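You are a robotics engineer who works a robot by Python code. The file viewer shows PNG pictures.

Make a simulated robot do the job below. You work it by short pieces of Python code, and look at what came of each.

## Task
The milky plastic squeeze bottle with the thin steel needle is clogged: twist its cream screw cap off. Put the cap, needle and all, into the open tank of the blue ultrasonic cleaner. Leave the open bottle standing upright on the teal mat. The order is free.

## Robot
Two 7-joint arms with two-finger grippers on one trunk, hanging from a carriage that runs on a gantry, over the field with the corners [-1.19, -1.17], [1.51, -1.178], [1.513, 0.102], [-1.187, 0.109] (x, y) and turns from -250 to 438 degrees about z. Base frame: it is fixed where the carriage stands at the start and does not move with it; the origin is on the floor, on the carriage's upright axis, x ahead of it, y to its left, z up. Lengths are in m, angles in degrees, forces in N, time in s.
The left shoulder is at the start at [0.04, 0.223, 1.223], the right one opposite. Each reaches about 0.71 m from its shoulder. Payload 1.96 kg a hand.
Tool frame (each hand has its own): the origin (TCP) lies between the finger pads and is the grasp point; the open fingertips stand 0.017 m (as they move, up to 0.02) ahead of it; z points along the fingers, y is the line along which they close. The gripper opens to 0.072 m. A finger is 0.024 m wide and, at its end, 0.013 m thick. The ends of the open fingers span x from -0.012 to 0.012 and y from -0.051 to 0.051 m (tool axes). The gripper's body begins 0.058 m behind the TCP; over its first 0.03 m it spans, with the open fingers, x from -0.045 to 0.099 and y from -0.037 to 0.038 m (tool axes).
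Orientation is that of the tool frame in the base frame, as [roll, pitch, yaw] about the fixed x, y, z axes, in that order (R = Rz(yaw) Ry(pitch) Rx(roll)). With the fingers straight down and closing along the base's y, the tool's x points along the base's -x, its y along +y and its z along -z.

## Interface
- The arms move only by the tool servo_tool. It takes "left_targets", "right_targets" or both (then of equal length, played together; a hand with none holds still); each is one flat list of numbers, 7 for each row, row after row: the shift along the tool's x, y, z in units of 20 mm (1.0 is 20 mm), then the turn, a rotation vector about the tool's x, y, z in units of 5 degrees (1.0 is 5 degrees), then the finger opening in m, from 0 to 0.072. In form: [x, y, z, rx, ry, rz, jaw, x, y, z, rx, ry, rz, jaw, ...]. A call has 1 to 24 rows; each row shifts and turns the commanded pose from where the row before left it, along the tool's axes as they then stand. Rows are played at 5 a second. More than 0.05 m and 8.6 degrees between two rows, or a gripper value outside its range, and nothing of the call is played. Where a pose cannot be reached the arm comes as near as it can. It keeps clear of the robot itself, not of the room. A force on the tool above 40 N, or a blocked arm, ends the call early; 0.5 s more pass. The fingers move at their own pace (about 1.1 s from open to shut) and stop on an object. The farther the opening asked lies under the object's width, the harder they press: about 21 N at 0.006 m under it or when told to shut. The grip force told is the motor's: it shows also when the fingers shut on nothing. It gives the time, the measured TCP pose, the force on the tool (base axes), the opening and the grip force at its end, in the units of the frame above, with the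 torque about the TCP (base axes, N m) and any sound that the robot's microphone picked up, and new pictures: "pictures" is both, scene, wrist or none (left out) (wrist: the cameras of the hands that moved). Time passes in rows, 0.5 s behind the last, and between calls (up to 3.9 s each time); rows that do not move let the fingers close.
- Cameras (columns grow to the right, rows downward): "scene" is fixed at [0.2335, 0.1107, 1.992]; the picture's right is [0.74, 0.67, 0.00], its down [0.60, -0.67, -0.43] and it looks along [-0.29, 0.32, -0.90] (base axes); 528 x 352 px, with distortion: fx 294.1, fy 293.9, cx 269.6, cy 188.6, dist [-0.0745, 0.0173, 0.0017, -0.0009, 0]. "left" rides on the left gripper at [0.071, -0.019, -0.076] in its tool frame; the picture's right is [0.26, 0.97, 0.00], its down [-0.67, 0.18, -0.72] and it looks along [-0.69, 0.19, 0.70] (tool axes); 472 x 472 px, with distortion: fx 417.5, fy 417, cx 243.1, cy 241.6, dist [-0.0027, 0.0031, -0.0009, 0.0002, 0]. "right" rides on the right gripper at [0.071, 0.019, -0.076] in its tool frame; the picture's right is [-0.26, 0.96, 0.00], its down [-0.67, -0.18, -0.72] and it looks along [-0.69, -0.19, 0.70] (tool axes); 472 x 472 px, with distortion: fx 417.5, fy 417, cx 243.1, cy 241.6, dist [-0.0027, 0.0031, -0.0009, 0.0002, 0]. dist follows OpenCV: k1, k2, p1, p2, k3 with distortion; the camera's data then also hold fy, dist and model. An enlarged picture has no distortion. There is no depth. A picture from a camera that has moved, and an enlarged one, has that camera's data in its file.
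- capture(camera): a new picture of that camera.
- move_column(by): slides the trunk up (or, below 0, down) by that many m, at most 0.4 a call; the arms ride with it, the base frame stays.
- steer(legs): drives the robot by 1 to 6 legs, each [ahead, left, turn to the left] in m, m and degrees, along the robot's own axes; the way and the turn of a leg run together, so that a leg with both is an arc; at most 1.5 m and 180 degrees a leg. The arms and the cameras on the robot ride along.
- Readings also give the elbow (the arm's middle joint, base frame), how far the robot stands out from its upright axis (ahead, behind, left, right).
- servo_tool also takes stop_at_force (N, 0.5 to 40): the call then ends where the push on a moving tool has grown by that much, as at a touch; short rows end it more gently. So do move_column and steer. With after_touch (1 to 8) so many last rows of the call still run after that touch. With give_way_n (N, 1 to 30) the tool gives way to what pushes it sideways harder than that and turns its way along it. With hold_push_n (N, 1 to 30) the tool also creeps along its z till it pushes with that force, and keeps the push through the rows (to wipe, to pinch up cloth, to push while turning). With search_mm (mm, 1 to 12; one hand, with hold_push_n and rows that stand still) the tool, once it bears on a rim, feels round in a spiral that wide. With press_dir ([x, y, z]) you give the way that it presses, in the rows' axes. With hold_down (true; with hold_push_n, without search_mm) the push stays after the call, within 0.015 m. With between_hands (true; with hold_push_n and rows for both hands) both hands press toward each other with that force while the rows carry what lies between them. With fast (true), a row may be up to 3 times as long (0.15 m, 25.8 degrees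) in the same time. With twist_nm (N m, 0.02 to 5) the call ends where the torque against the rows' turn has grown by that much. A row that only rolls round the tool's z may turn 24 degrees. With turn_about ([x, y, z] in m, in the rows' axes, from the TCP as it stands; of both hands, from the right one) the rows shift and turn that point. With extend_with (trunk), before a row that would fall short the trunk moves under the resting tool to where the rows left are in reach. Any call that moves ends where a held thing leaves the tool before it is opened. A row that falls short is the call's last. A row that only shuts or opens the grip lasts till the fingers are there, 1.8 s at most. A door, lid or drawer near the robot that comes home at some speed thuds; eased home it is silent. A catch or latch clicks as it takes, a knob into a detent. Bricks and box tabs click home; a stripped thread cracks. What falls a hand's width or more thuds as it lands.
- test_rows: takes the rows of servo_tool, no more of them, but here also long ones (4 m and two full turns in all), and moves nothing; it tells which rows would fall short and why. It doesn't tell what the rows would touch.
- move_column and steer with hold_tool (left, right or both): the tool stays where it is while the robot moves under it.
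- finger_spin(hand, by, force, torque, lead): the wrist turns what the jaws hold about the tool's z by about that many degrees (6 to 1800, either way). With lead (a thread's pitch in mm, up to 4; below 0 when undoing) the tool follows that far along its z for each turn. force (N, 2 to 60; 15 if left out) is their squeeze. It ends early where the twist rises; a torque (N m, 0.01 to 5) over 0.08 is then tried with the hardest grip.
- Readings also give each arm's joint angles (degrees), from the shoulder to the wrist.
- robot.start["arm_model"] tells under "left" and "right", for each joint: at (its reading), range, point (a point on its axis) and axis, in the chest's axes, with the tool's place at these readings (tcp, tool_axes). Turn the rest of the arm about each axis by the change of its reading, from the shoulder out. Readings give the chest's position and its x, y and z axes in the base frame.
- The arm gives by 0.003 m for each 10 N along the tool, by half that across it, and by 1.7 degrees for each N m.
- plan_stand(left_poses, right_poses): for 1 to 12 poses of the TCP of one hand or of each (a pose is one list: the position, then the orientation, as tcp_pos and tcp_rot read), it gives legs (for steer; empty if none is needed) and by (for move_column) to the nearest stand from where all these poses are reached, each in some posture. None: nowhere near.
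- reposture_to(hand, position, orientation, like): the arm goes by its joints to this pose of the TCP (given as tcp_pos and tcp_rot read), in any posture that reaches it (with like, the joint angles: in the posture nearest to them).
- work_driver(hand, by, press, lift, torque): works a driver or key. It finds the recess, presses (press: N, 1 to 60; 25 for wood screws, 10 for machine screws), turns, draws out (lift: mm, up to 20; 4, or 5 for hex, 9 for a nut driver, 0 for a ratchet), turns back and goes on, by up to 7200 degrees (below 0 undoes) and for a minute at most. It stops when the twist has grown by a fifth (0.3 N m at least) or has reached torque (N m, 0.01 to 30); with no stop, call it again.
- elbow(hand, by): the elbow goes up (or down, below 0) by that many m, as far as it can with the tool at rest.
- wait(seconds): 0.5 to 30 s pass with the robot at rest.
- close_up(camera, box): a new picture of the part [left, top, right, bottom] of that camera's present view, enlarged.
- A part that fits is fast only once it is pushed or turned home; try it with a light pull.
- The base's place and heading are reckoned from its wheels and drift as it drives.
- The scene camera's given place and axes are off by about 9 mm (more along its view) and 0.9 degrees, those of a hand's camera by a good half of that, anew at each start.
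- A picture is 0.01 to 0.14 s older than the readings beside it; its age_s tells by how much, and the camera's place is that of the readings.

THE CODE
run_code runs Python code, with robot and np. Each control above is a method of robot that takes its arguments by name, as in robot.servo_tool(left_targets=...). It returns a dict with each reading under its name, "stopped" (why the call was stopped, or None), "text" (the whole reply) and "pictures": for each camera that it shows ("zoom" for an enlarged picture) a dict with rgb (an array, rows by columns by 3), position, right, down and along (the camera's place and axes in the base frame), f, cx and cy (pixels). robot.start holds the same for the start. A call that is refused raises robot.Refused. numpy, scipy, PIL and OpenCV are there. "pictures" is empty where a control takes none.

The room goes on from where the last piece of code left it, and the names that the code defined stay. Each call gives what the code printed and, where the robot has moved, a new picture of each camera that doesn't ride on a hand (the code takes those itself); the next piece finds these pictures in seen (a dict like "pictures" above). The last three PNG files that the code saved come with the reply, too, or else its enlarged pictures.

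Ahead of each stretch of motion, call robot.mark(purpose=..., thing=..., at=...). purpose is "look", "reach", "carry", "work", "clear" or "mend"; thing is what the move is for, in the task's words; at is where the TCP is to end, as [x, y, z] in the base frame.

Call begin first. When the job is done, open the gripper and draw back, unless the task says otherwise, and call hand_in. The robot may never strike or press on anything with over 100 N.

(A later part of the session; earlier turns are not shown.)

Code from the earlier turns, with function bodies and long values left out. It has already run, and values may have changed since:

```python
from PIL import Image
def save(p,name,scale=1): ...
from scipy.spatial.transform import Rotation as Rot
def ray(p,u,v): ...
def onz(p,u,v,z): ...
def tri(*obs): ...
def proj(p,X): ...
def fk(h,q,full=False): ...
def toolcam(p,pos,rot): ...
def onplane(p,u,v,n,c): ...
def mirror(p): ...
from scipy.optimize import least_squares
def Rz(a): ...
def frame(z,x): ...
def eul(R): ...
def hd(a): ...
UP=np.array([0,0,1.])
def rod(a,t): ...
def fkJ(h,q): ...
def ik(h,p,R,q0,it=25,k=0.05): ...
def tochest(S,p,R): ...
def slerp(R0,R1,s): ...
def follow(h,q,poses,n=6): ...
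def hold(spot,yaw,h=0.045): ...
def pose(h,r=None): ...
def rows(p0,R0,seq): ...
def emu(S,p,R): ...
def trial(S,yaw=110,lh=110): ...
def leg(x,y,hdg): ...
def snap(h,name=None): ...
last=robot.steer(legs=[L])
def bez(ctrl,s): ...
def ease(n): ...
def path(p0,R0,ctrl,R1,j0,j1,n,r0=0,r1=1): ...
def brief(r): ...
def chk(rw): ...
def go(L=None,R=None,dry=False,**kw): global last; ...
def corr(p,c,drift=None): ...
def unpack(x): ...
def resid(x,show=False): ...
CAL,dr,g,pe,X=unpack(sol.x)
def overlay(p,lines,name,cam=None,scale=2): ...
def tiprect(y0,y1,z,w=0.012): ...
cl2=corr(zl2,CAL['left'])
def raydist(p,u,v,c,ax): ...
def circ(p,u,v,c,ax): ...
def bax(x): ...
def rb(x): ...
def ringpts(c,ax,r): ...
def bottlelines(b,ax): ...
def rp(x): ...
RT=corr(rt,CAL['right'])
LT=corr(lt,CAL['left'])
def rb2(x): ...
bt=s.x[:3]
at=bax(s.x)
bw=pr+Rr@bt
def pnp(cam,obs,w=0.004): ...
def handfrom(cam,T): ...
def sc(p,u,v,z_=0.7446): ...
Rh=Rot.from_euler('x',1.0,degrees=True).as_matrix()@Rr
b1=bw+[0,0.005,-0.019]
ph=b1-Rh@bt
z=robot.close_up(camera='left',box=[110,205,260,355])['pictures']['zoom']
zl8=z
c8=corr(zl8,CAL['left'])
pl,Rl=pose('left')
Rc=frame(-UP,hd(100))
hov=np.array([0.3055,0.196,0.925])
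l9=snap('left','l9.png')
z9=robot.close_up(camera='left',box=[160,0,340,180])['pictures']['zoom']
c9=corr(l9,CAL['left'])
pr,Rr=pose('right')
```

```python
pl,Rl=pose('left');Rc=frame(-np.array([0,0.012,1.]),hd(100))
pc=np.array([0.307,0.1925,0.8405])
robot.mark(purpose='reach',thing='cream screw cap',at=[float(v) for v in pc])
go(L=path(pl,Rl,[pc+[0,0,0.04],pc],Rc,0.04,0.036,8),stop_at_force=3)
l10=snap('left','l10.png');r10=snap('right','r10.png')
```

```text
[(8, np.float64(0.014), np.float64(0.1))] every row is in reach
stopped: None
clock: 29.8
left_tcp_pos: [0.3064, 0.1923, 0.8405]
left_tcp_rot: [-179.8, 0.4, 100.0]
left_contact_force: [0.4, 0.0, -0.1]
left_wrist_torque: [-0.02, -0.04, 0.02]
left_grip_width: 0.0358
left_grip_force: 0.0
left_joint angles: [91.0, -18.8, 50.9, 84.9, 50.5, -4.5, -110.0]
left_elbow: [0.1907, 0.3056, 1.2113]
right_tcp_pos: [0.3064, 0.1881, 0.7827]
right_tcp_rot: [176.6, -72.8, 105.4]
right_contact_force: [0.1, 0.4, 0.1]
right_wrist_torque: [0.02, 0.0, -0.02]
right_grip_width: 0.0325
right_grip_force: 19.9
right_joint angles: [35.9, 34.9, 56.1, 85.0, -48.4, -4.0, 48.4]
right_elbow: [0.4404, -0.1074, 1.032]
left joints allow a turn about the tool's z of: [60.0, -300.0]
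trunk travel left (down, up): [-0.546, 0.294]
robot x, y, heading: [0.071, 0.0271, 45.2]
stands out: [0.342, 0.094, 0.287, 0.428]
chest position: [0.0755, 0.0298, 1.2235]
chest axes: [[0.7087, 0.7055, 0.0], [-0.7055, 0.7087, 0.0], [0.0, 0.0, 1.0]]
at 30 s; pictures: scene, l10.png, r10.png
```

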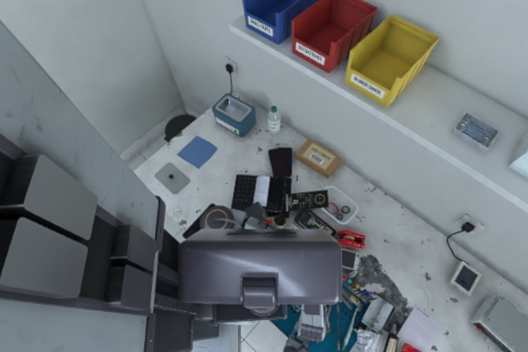

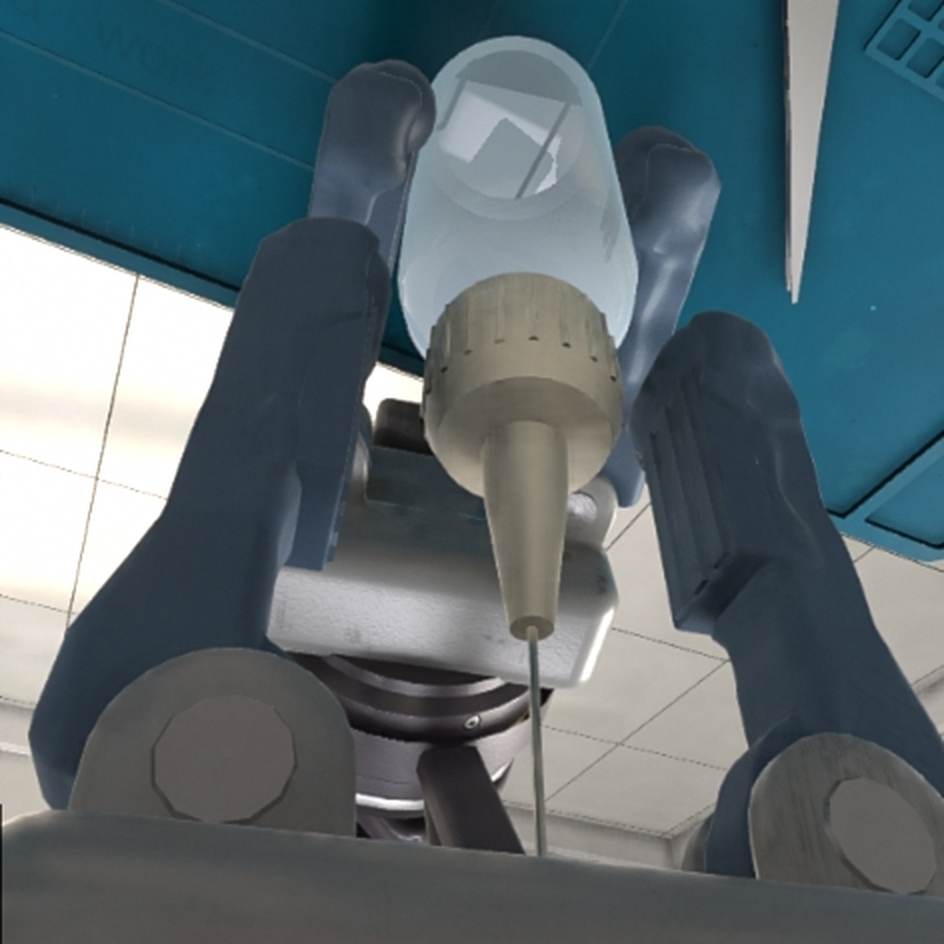

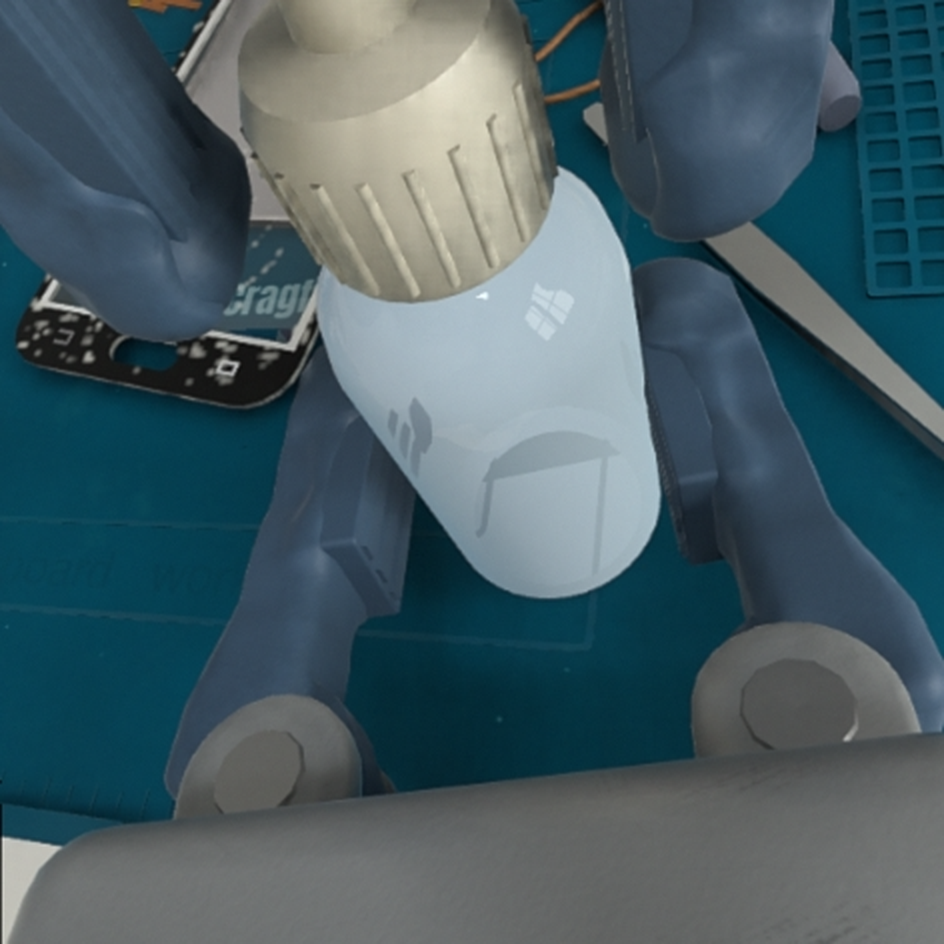

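```python
def zax(x): v=np.array([x[3],x[4],-1.]);return v/np.linalg.norm(v)
bodyp=[(400,255),(422,120),(637,270),(606,115)];botp=[(515,36),(570,55),(455,58),(510,219)]
capb=[(525,272),(470,286),(580,291)];capt=[(525,376),(470,392),(585,398)];caps=[(424,395),(621,395)]
def rb3(x):
    ax=zax(x);c=x[:3]
    return [raydist(LT,*o,c,ax)[0]-0.0176 for o in bodyp]+[circ(LT,*o,c-0.0805*ax,ax)-0.0174 for o in botp]+[circ(LT,*o,c-0.010*ax,ax)-0.0124 for o in capb]+[circ(LT,*o,c+0.0092*ax,ax)-0.0106 for o in capt]+[raydist(LT,*o,c,ax)[0]-0.0127 for o in caps]+list((proj(LT,c+0.0357*ax)-[531/2,628/2])*0.0002)+[raydist(LT,541,850,c,ax)[0]]
s=least_squares(rb3,[0,0,0.012,0,0],x_scale=0.001);print(s.x,s.fun)
overlay(l10,bottlelines(s.x[:3]-0.0805*zax(s.x),zax(s.x))+[[np.array([0,0,-0.05]),np.array([0,0,0.09])]]+[tiprect(k*0.018,k*0.031,0.02) for k in(1,-1)],'o1.png',LT)
# left fingertips as the right camera should see them
Bl=frame(zax(s.x),[1,0,0]);Br=frame(at,[0,0,1.]);cr_=bt+0.0805*at+[0,0,0.0006]
overlay(r10,[[cr_+Br@Rz(-2)@Bl.T@(v-s.x[:3]) for v in tiprect(k*0.018,k*0.031,0.02)] for k in(1,-1)],'o2.png',RT)
```

```text
[-0.0024  0.001   0.0123  0.0046 -0.0093] [ 0.0004  0.0001 -0.0001  0.0005  0.0002  0.0003  0.0002  0.0006 -0.0001
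 -0.0002 -0.0003  0.0003  0.     -0.0003 -0.0003 -0.0003 -0.0001  0.0004
  0.0003]
at 30 s; pictures: o1.png, o2.png
```

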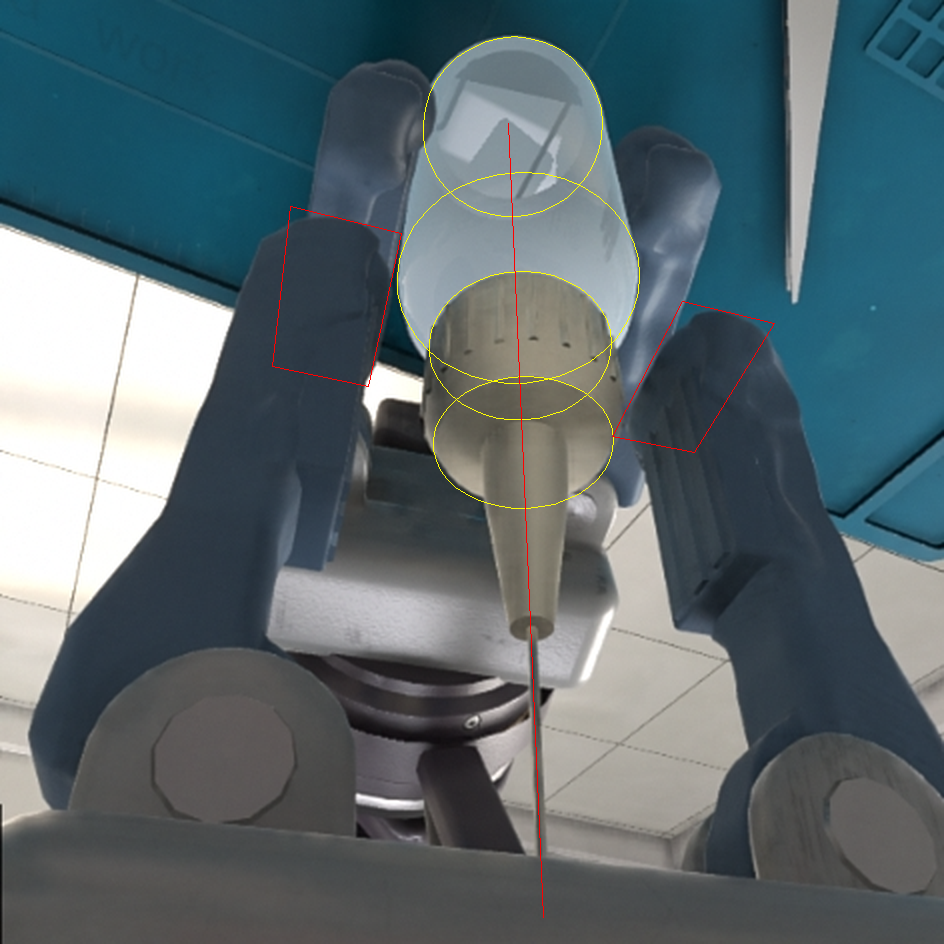

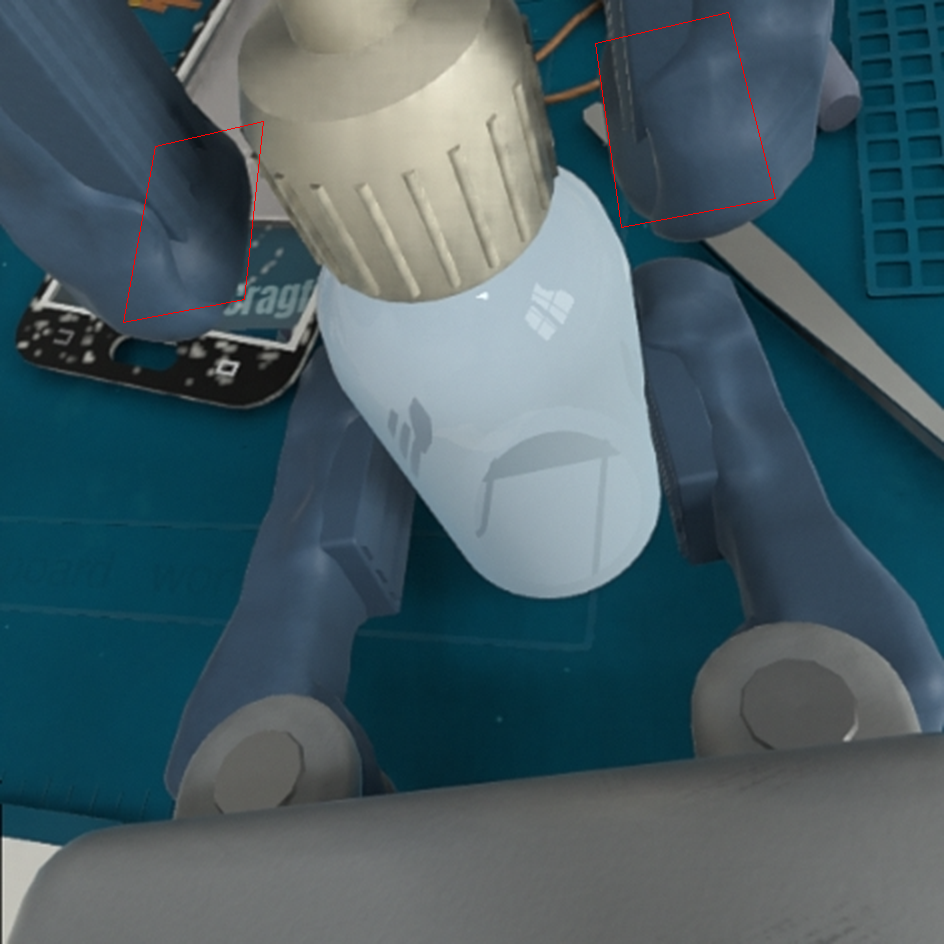

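```python
pl,Rl=pose('left');pc=pl+Rl@np.array([-0.0013,0.001,0])
robot.mark(purpose='reach',thing='cream screw cap',at=[float(v) for v in pc])
go(L=[(pc,Rl,0.03),(pc,Rl,0.016),(pc,Rl,0.016)])
r11=snap('right','r11.png')
Fl=np.array(last['left_contact_force'])
if np.linalg.norm(Fl)<8:
    robot.mark(purpose='work',thing='cream screw cap',at=[float(v) for v in pc])
    last=robot.finger_spin(hand='left',by=-90,force=20,lead=-3);print(last['text'])
l12=snap('left','l12.png');r12=snap('right','r12.png')
```

```text
[(3, np.float64(0.002), np.float64(0.0))] every row is in reach
stopped: None
clock: 31.1
left_tcp_pos: [0.3067, 0.1902, 0.8403]
left_tcp_rot: [-179.7, 0.5, 100.1]
left_contact_force: [-3.0, -1.8, 0.3]
left_mean force: [-1.69, -0.48, -0.07]
left_wrist_torque: [0.0, 0.07, 0.05]
left_grip_width: 0.0239
left_grip_force: 20.8
left_joint angles: [90.8, -19.3, 50.8, 84.1, 50.5, -4.9, -110.1]
left_elbow: [0.1927, 0.3083, 1.2083]
right_tcp_pos: [0.3066, 0.1881, 0.7828]
right_tcp_rot: [177.3, -72.9, 104.8]
right_contact_force: [2.5, 0.3, -0.1]
right_mean force: [0.99, 0.18, 0.36]
right_wrist_torque: [-0.02, 0.09, -0.02]
right_grip_width: 0.0325
right_grip_force: 20.7
right_joint angles: [36.0, 34.9, 56.2, 85.0, -48.3, -4.0, 48.6]
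right_elbow: [0.4404, -0.1074, 1.032]
left joints allow a turn about the tool's z of: [60.0, -300.0]
trunk travel left (down, up): [-0.546, 0.294]
robot x, y, heading: [0.071, 0.0271, 45.2]
stands out: [0.342, 0.094, 0.288, 0.428]
chest position: [0.0754, 0.0297, 1.2235]
chest axes: [[0.7088, 0.7055, -0.0001], [-0.7055, 0.7088, 0.0], [0.0, 0.0001, 1.0]]
clock: 40.8
left_tcp_pos: [0.3064, 0.19, 0.8407]
left_tcp_rot: [-179.5, -0.1, -169.8]
left_contact_force: [0.7, 0.2, -0.1]
left_mean force: [-0.41, -0.46, -0.54]
left_wrist_torque: [-0.02, -0.01, 0.05]
left_grip_width: 0.0352
left_grip_force: 0.1
left_joint angles: [90.7, -18.9, 51.4, 84.6, 51.0, -4.3, -20.1]
left_elbow: [0.1922, 0.3071, 1.2074]
right_tcp_pos: [0.3061, 0.1884, 0.7828]
right_tcp_rot: [176.6, -72.8, 105.4]
right_contact_force: [0.0, -0.3, 0.3]
right_mean force: [0.0, 0.22, -0.39]
right_wrist_torque: [0.03, 0.0, 0.01]
right_grip_width: 0.0316
right_grip_force: 19.8
right_joint angles: [36.1, 35.0, 56.1, 85.3, -48.3, -3.8, 48.3]
right_elbow: [0.4397, -0.1065, 1.0329]
trunk travel left (down, up): [-0.546, 0.294]
robot x, y, heading: [0.071, 0.0271, 45.2]
stands out: [0.342, 0.094, 0.287, 0.428]
chest position: [0.0742, 0.029, 1.2224]
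chest axes: [[0.7087, 0.7055, 0.0], [-0.7055, 0.7087, 0.0], [0.0, 0.0, 1.0]]
fingers rolled: -90.0
strokes: 3
at 41 s; pictures: scene, r11.png, l12.png, r12.png
```

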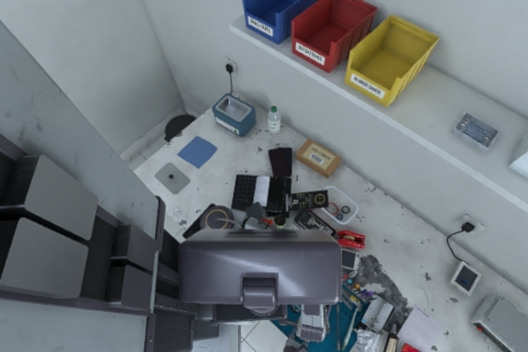

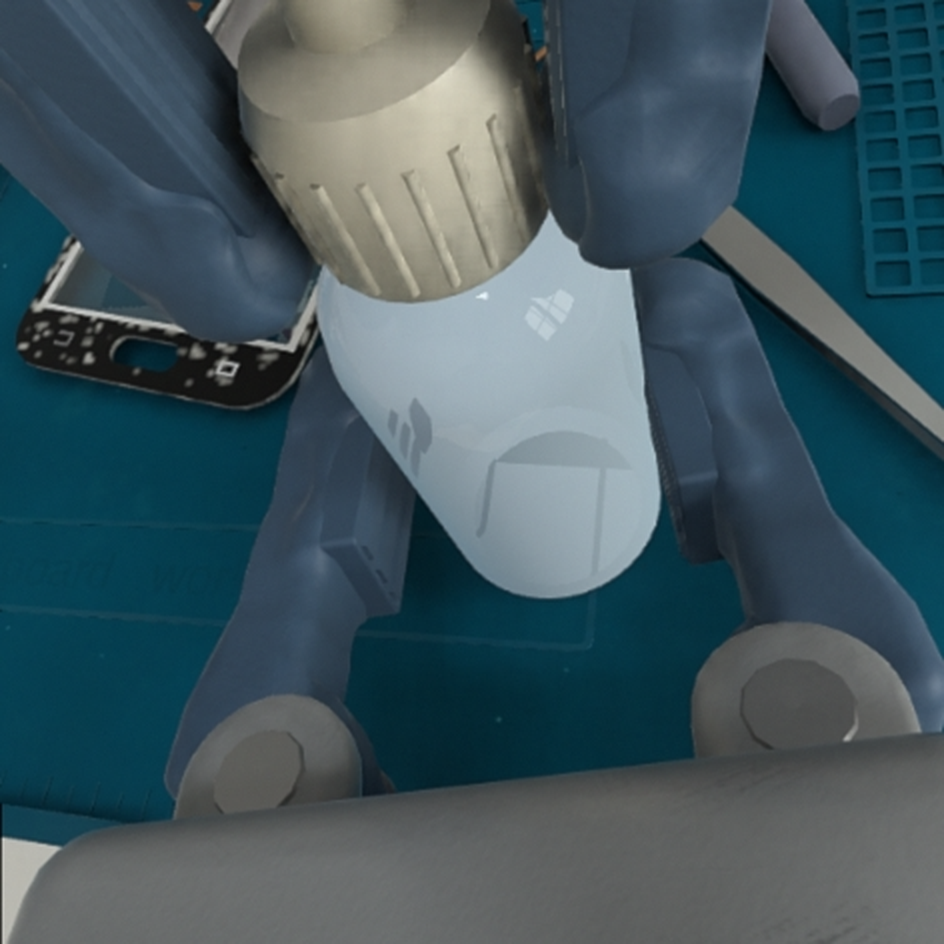

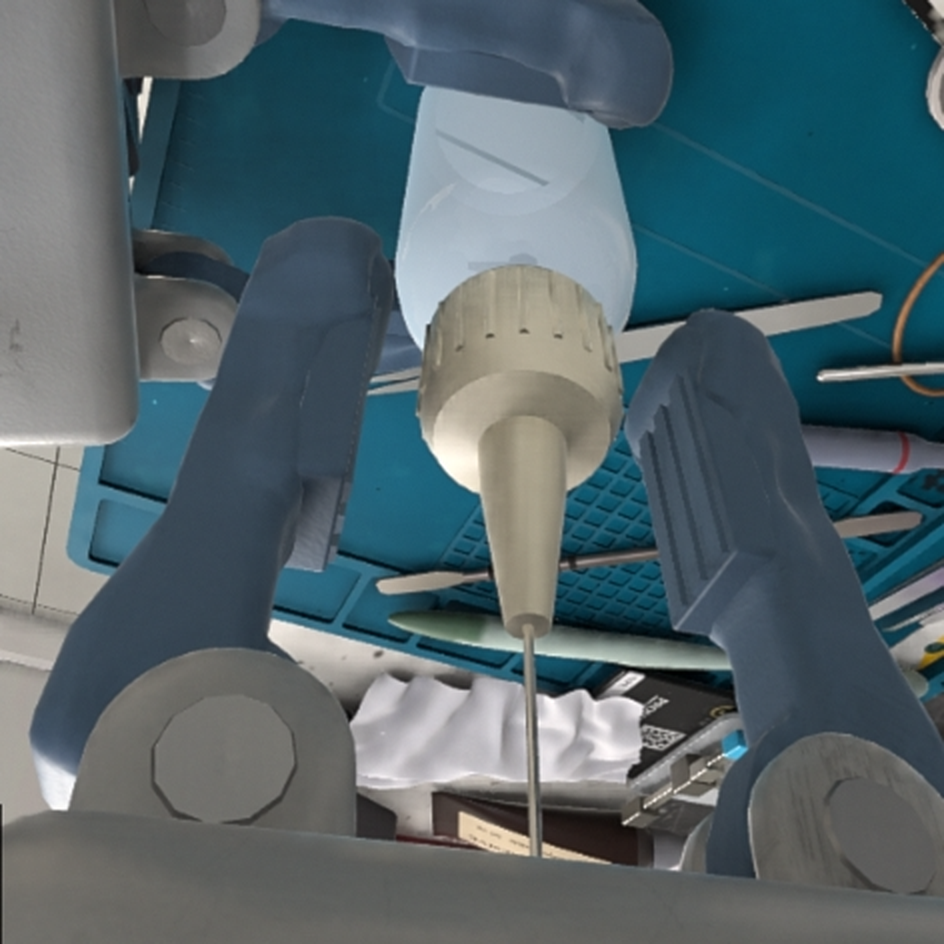

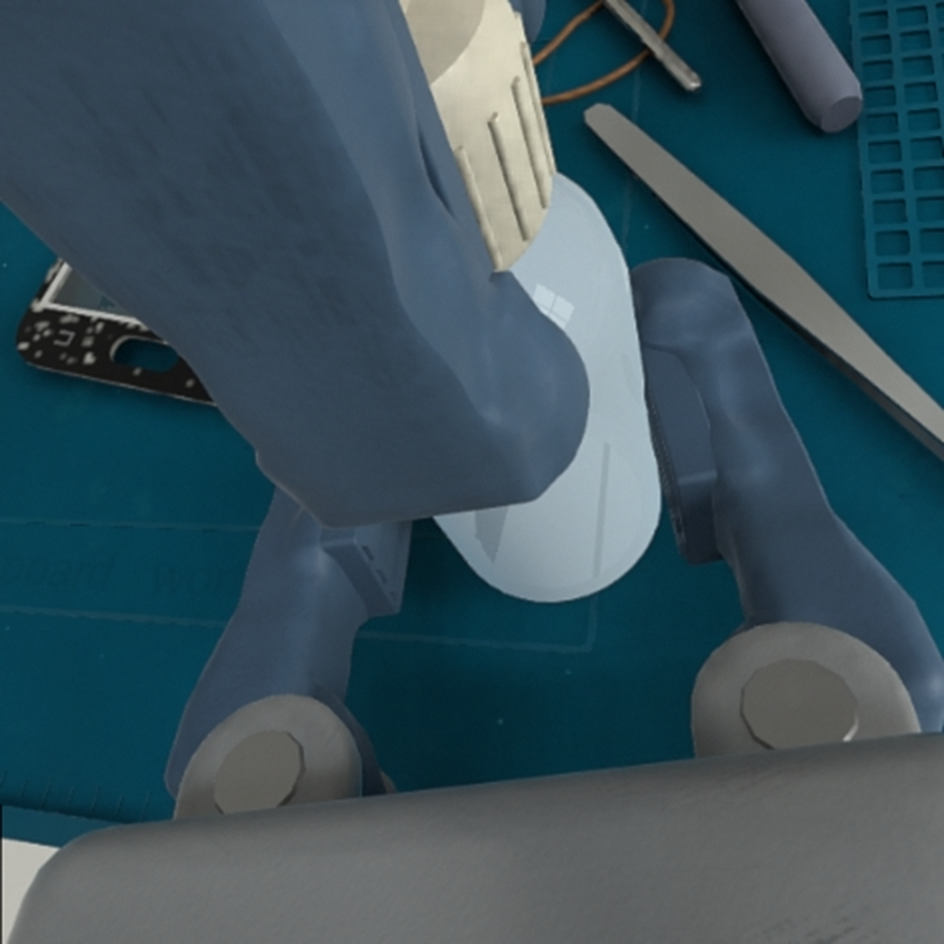

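```python
def crop(p,box,s=6): 
    im=Image.fromarray(p['rgb']).crop(box);return im.resize((im.width*s,im.height*s),Image.BICUBIC)
def side(ims,name):
    W=sum(i.width for i in ims);o=Image.new('RGB',(W,ims[0].height));x=0
    for i in ims:o.paste(i,(x,0));x+=i.width
    o.save(name)
side([crop(p,(215,0,325,160),5) for p in(r10,r12)],'c1.png')
side([crop(p,(190,90,330,330),4) for p in(l10,l12)],'c2.png')
```

```text
at 41 s; pictures: c1.png, c2.png
```

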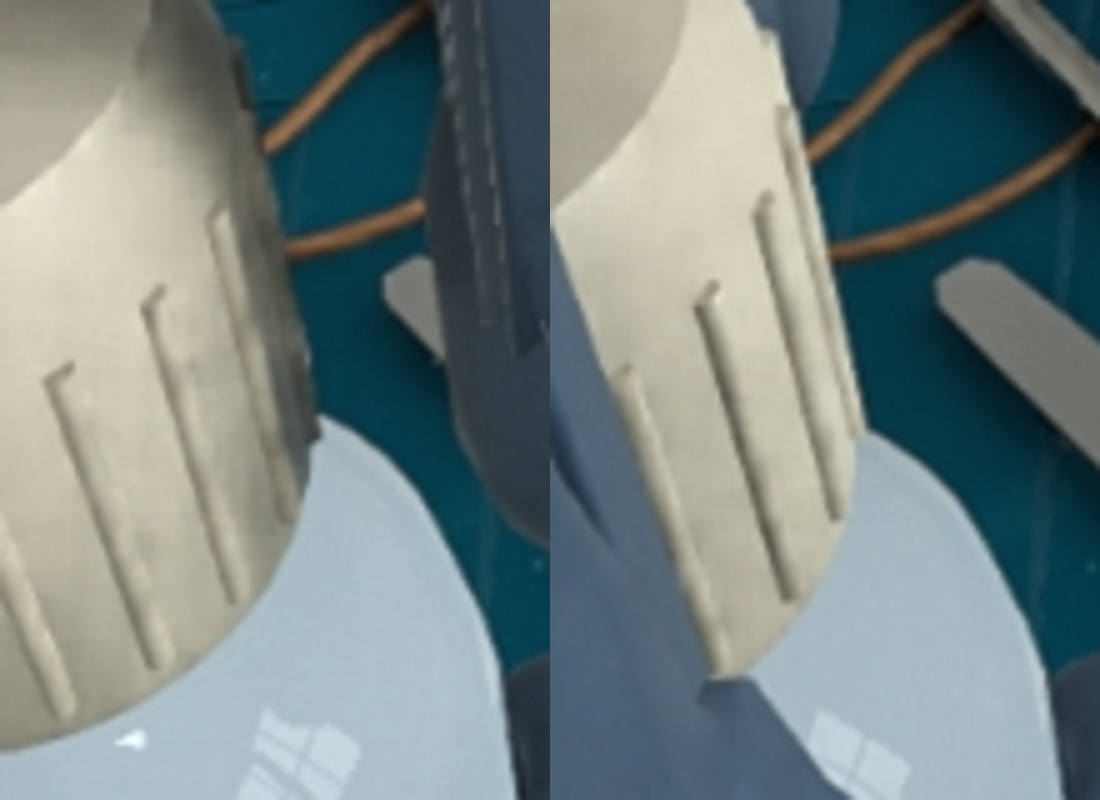

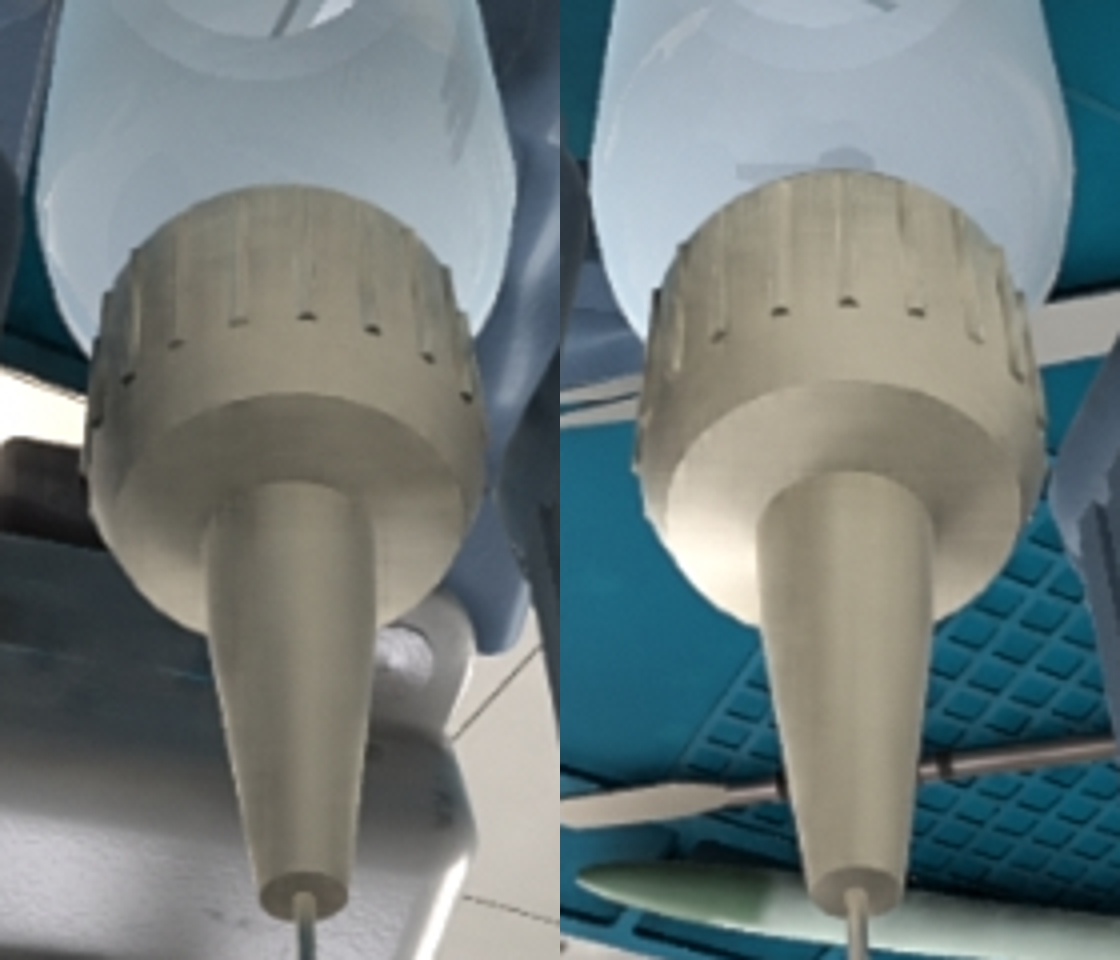

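```python
def short(r):
    print('stopped:',r['stopped'])
    for k in r:
        if any(w in k for w in('tcp','force','torque','width','sound','heard','clock','allow')): print(' ',k,r[k])
    for ln in r['text'].split('\n'):
        if ln.split(':')[0] not in r: print('  >',ln)
robot.mark(purpose='work',thing='cream screw cap',at=[0.3064,0.19,0.843])
back=[0,0,0,0,0,22.5/5,0.035]*6+[0,0,0,0,0,0,0.016]
turn=[0,0,-0.003*8.5/360/0.02,0,0,-8.5/5,0.016]*20
print(robot.test_rows(left_targets=back+[0,0,-0.07,0,0,-170/5,0.016])['text'])
last=robot.servo_tool(left_targets=back);short(last)
r13=snap('right')
if last['stopped'] is None:
    last=robot.servo_tool(left_targets=turn+[0,0,-0.05,0,0,0,0.016]*2);short(last)
l14=snap('left','l14.png');r14=snap('right')
side([crop(p,(0,0,472,472),2) for p in(r13,r14)],'c1.png')
```

```text
every row is in reach
stopped: None
  clock 43.5
  left_tcp_pos [0.3067, 0.19, 0.8403]
  left_tcp_rot [-179.9, 0.5, 54.8]
  left_contact_force [-0.7, 1.0, -1.0]
  left_wrist_torque [-0.02, 0.02, 0.01]
  left_grip_width 0.0246
  left_grip_force 20.9
  right_tcp_pos [0.3064, 0.1882, 0.7828]
  right_tcp_rot [176.8, -72.8, 105.2]
  right_contact_force [1.3, -0.3, -0.6]
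  right_wrist_torque [0.06, 0.04, -0.01]
  right_grip_width 0.0316
  right_grip_force 18.8
  left joints allow a turn about the tool's z of [20.0, -350.0]
stopped: None
  clock 48.3
  left_tcp_pos [0.307, 0.1902, 0.8424]
  left_tcp_rot [-179.8, -0.6, -135.0]
  left_contact_force [-1.1, 0.3, -5.9]
  left_wrist_torque [-0.01, -0.03, -0.01]
  left_grip_width 0.0246
  left_grip_force 20.2
  right_tcp_pos [0.3068, 0.189, 0.7831]
  right_tcp_rot [176.5, -73.1, 105.4]
  right_contact_force [1.7, 0.3, 5.0]
  right_wrist_torque [-0.06, 0.09, 0.02]
  right_grip_width 0.0316
  right_grip_force 19.8
  left joints allow a turn about the tool's z of [190.0, -180.0]
at 48 s; pictures: scene, l14.png, c1.png
```

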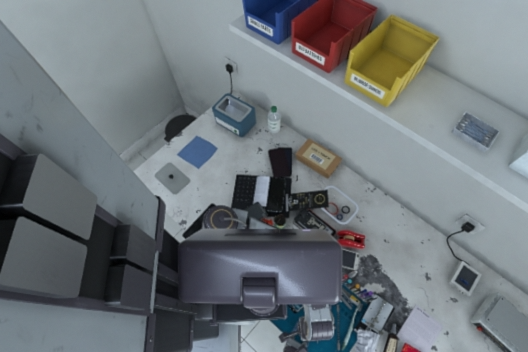

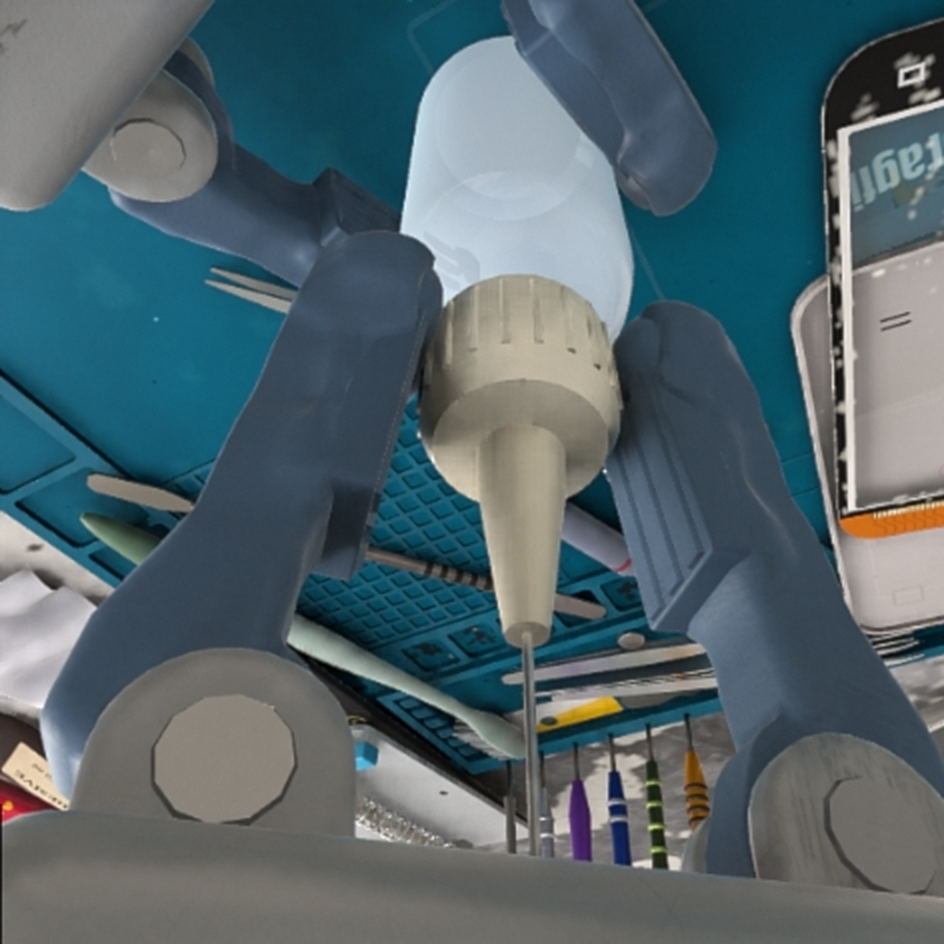

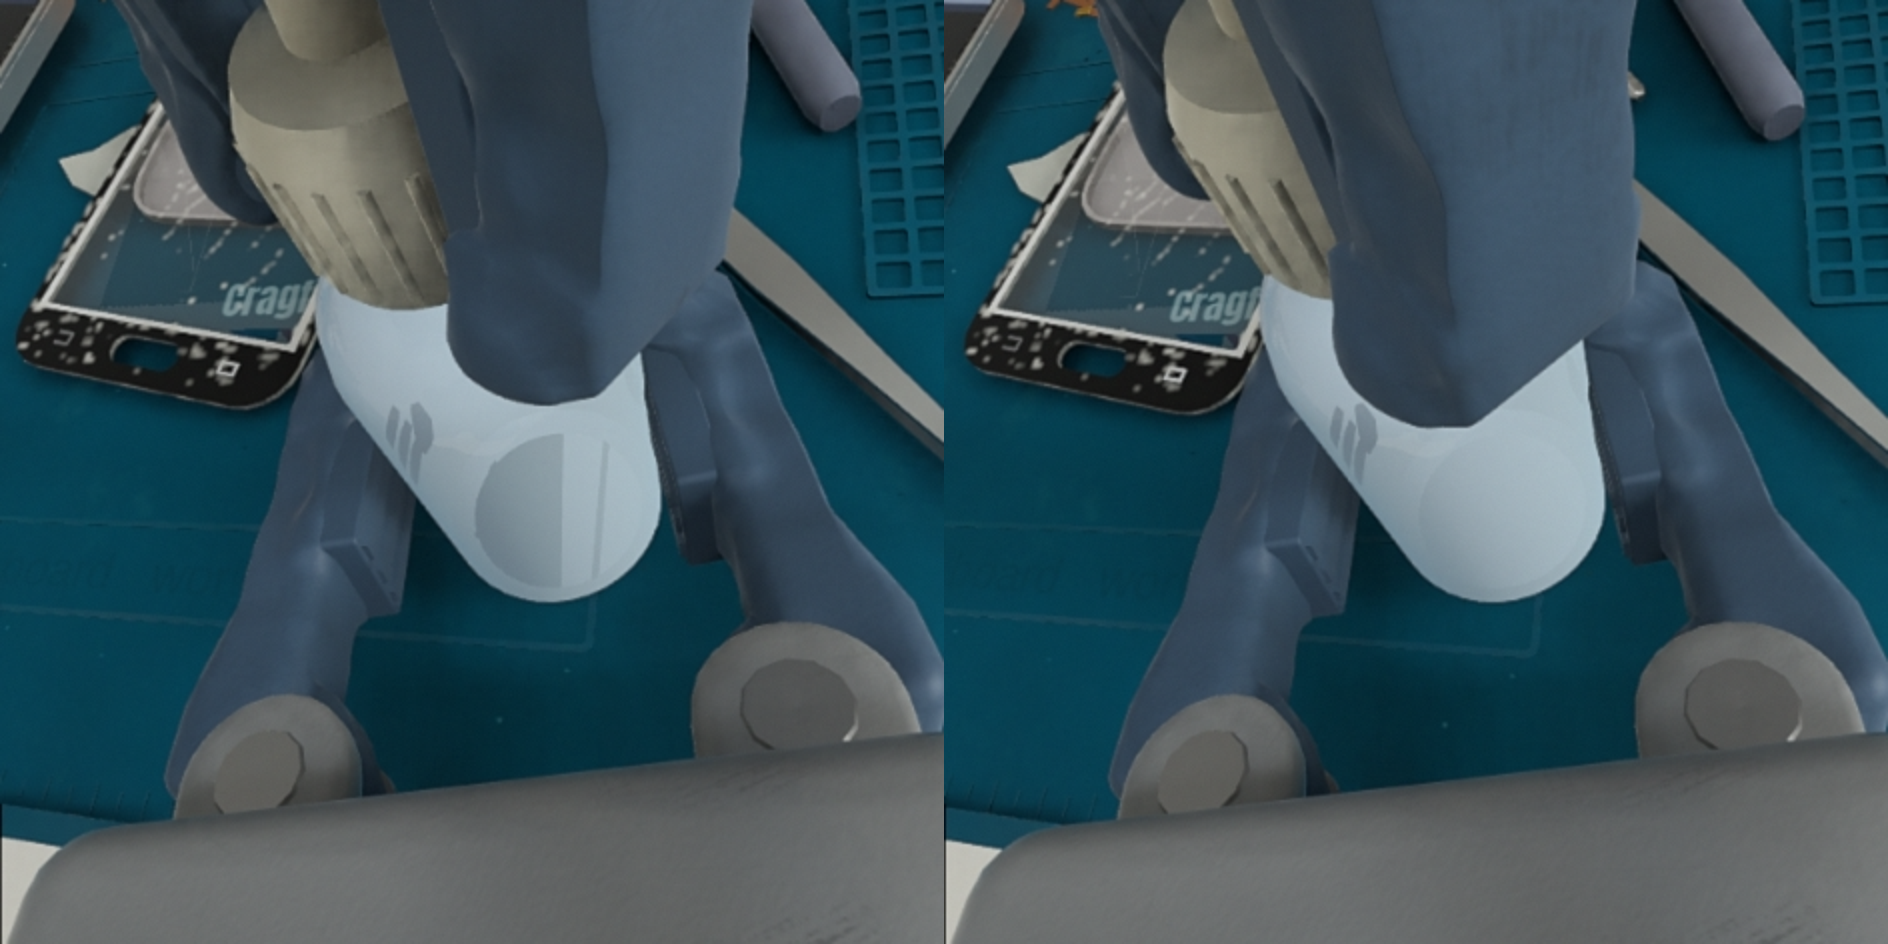

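```python
def stroke():
    global last,ra,rb_,lb
    p=pose('left')[0]
    robot.mark(purpose='work',thing='cream screw cap',at=[float(v) for v in p+[0,0,0.0014]])
    back=[0,0,0.1,0,0,0,0.016]+[0,0,0,0,0,0,0.035]+[0,0,0,0,0,21.25/5,0.035]*8+[0,0,0,0,0,0,0.016]
    last=robot.servo_tool(left_targets=back);short(last)
    ra=snap('right')
    if last['stopped'] is None:
        last=robot.servo_tool(left_targets=turn+[0,0,-0.05,0,0,0,0.016]*2);short(last)
    lb=snap('left','lb.png');rb_=snap('right')
    side([crop(p,(0,0,472,472),2) for p in(ra,rb_)],'c1.png')
stroke()
```

```text
stopped: None
  clock 52.2
  left_tcp_pos [0.3075, 0.1907, 0.8422]
  left_tcp_rot [-179.8, 0.6, 54.8]
  left_contact_force [-0.8, 1.0, 0.8]
  left_wrist_torque [0.01, 0.0, 0.01]
  left_grip_width 0.0239
  left_grip_force 20.8
  right_tcp_pos [0.3068, 0.1875, 0.7826]
  right_tcp_rot [176.2, -73.1, 105.8]
  right_contact_force [0.9, -0.3, 0.6]
  right_wrist_torque [0.01, 0.04, -0.02]
  right_grip_width 0.0316
  right_grip_force 19.2
  left joints allow a turn about the tool's z of [20.0, -350.0]
stopped: None
  clock 57.1
  left_tcp_pos [0.3065, 0.1922, 0.8442]
  left_tcp_rot [-179.6, -0.4, -135.0]
  left_contact_force [-2.8, -2.4, -5.6]
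  left_wrist_torque [-0.04, 0.03, -0.02]
  left_grip_width 0.0239
  left_grip_force 20.4
  right_tcp_pos [0.3076, 0.1884, 0.7826]
  right_tcp_rot [176.8, -73.2, 105.2]
  right_contact_force [2.2, 2.3, 4.7]
  right_wrist_torque [-0.1, 0.15, 0.03]
  right_grip_width 0.0316
  right_grip_force 19.6
  left joints allow a turn about the tool's z of [190.0, -170.0]
at 57 s; pictures: scene, lb.png, c1.png
```

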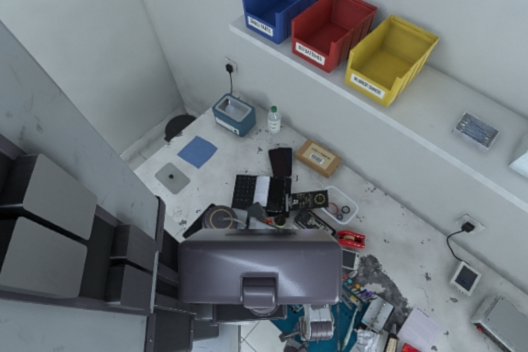

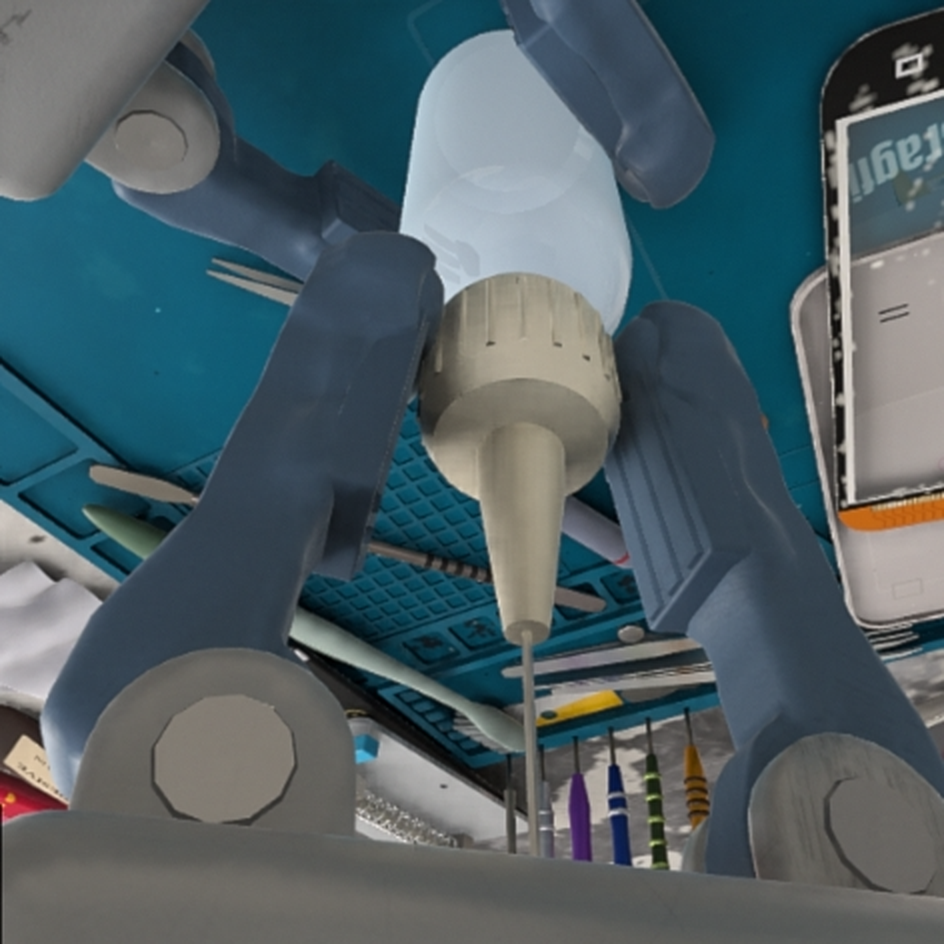

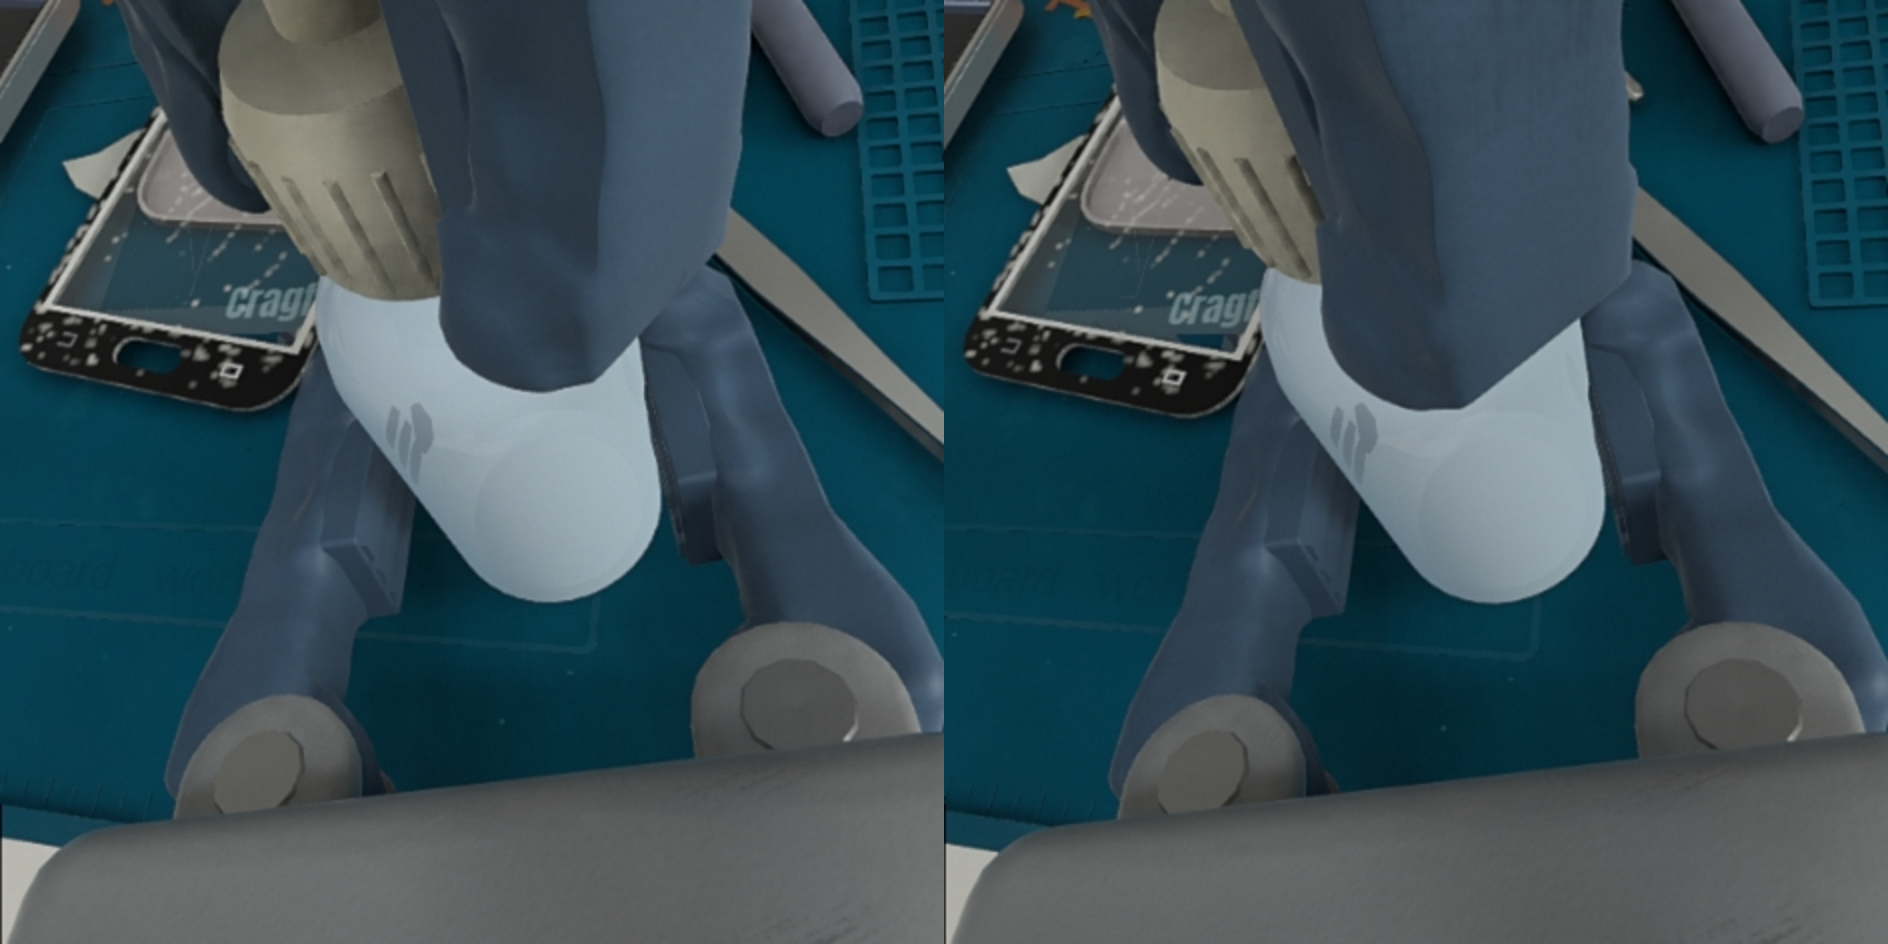

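```python
stroke()
```

```text
stopped: None
  clock 61.0
  left_tcp_pos [0.3068, 0.1917, 0.8438]
  left_tcp_rot [179.9, 0.6, 54.6]
  left_contact_force [-0.8, 0.5, -0.1]
  left_wrist_torque [-0.01, 0.02, 0.0]
  left_grip_width 0.0239
  left_grip_force 19.7
  right_tcp_pos [0.3065, 0.1876, 0.7815]
  right_tcp_rot [176.2, -73.1, 105.8]
  right_contact_force [1.1, -0.3, 0.4]
  right_wrist_torque [0.04, 0.06, -0.05]
  right_grip_width 0.0316
  right_grip_force 18.4
  left joints allow a turn about the tool's z of [20.0, -350.0]
stopped: None
  clock 66.0
  left_tcp_pos [0.3062, 0.1912, 0.8477]
  left_tcp_rot [-179.7, -0.3, -134.9]
  left_contact_force [0.4, 0.1, -0.3]
  left_wrist_torque [0.03, -0.01, 0.01]
  left_grip_width 0.0239
  left_grip_force 20.1
  right_tcp_pos [0.306, 0.1879, 0.7814]
  right_tcp_rot [175.9, -73.0, 106.1]
  right_contact_force [-0.4, 0.2, 0.2]
  right_wrist_torque [0.05, 0.03, -0.05]
  right_grip_width 0.0316
  right_grip_force 19.1
  left joints allow a turn about the tool's z of [190.0, -170.0]
at 66 s; pictures: scene, lb.png, c1.png
```

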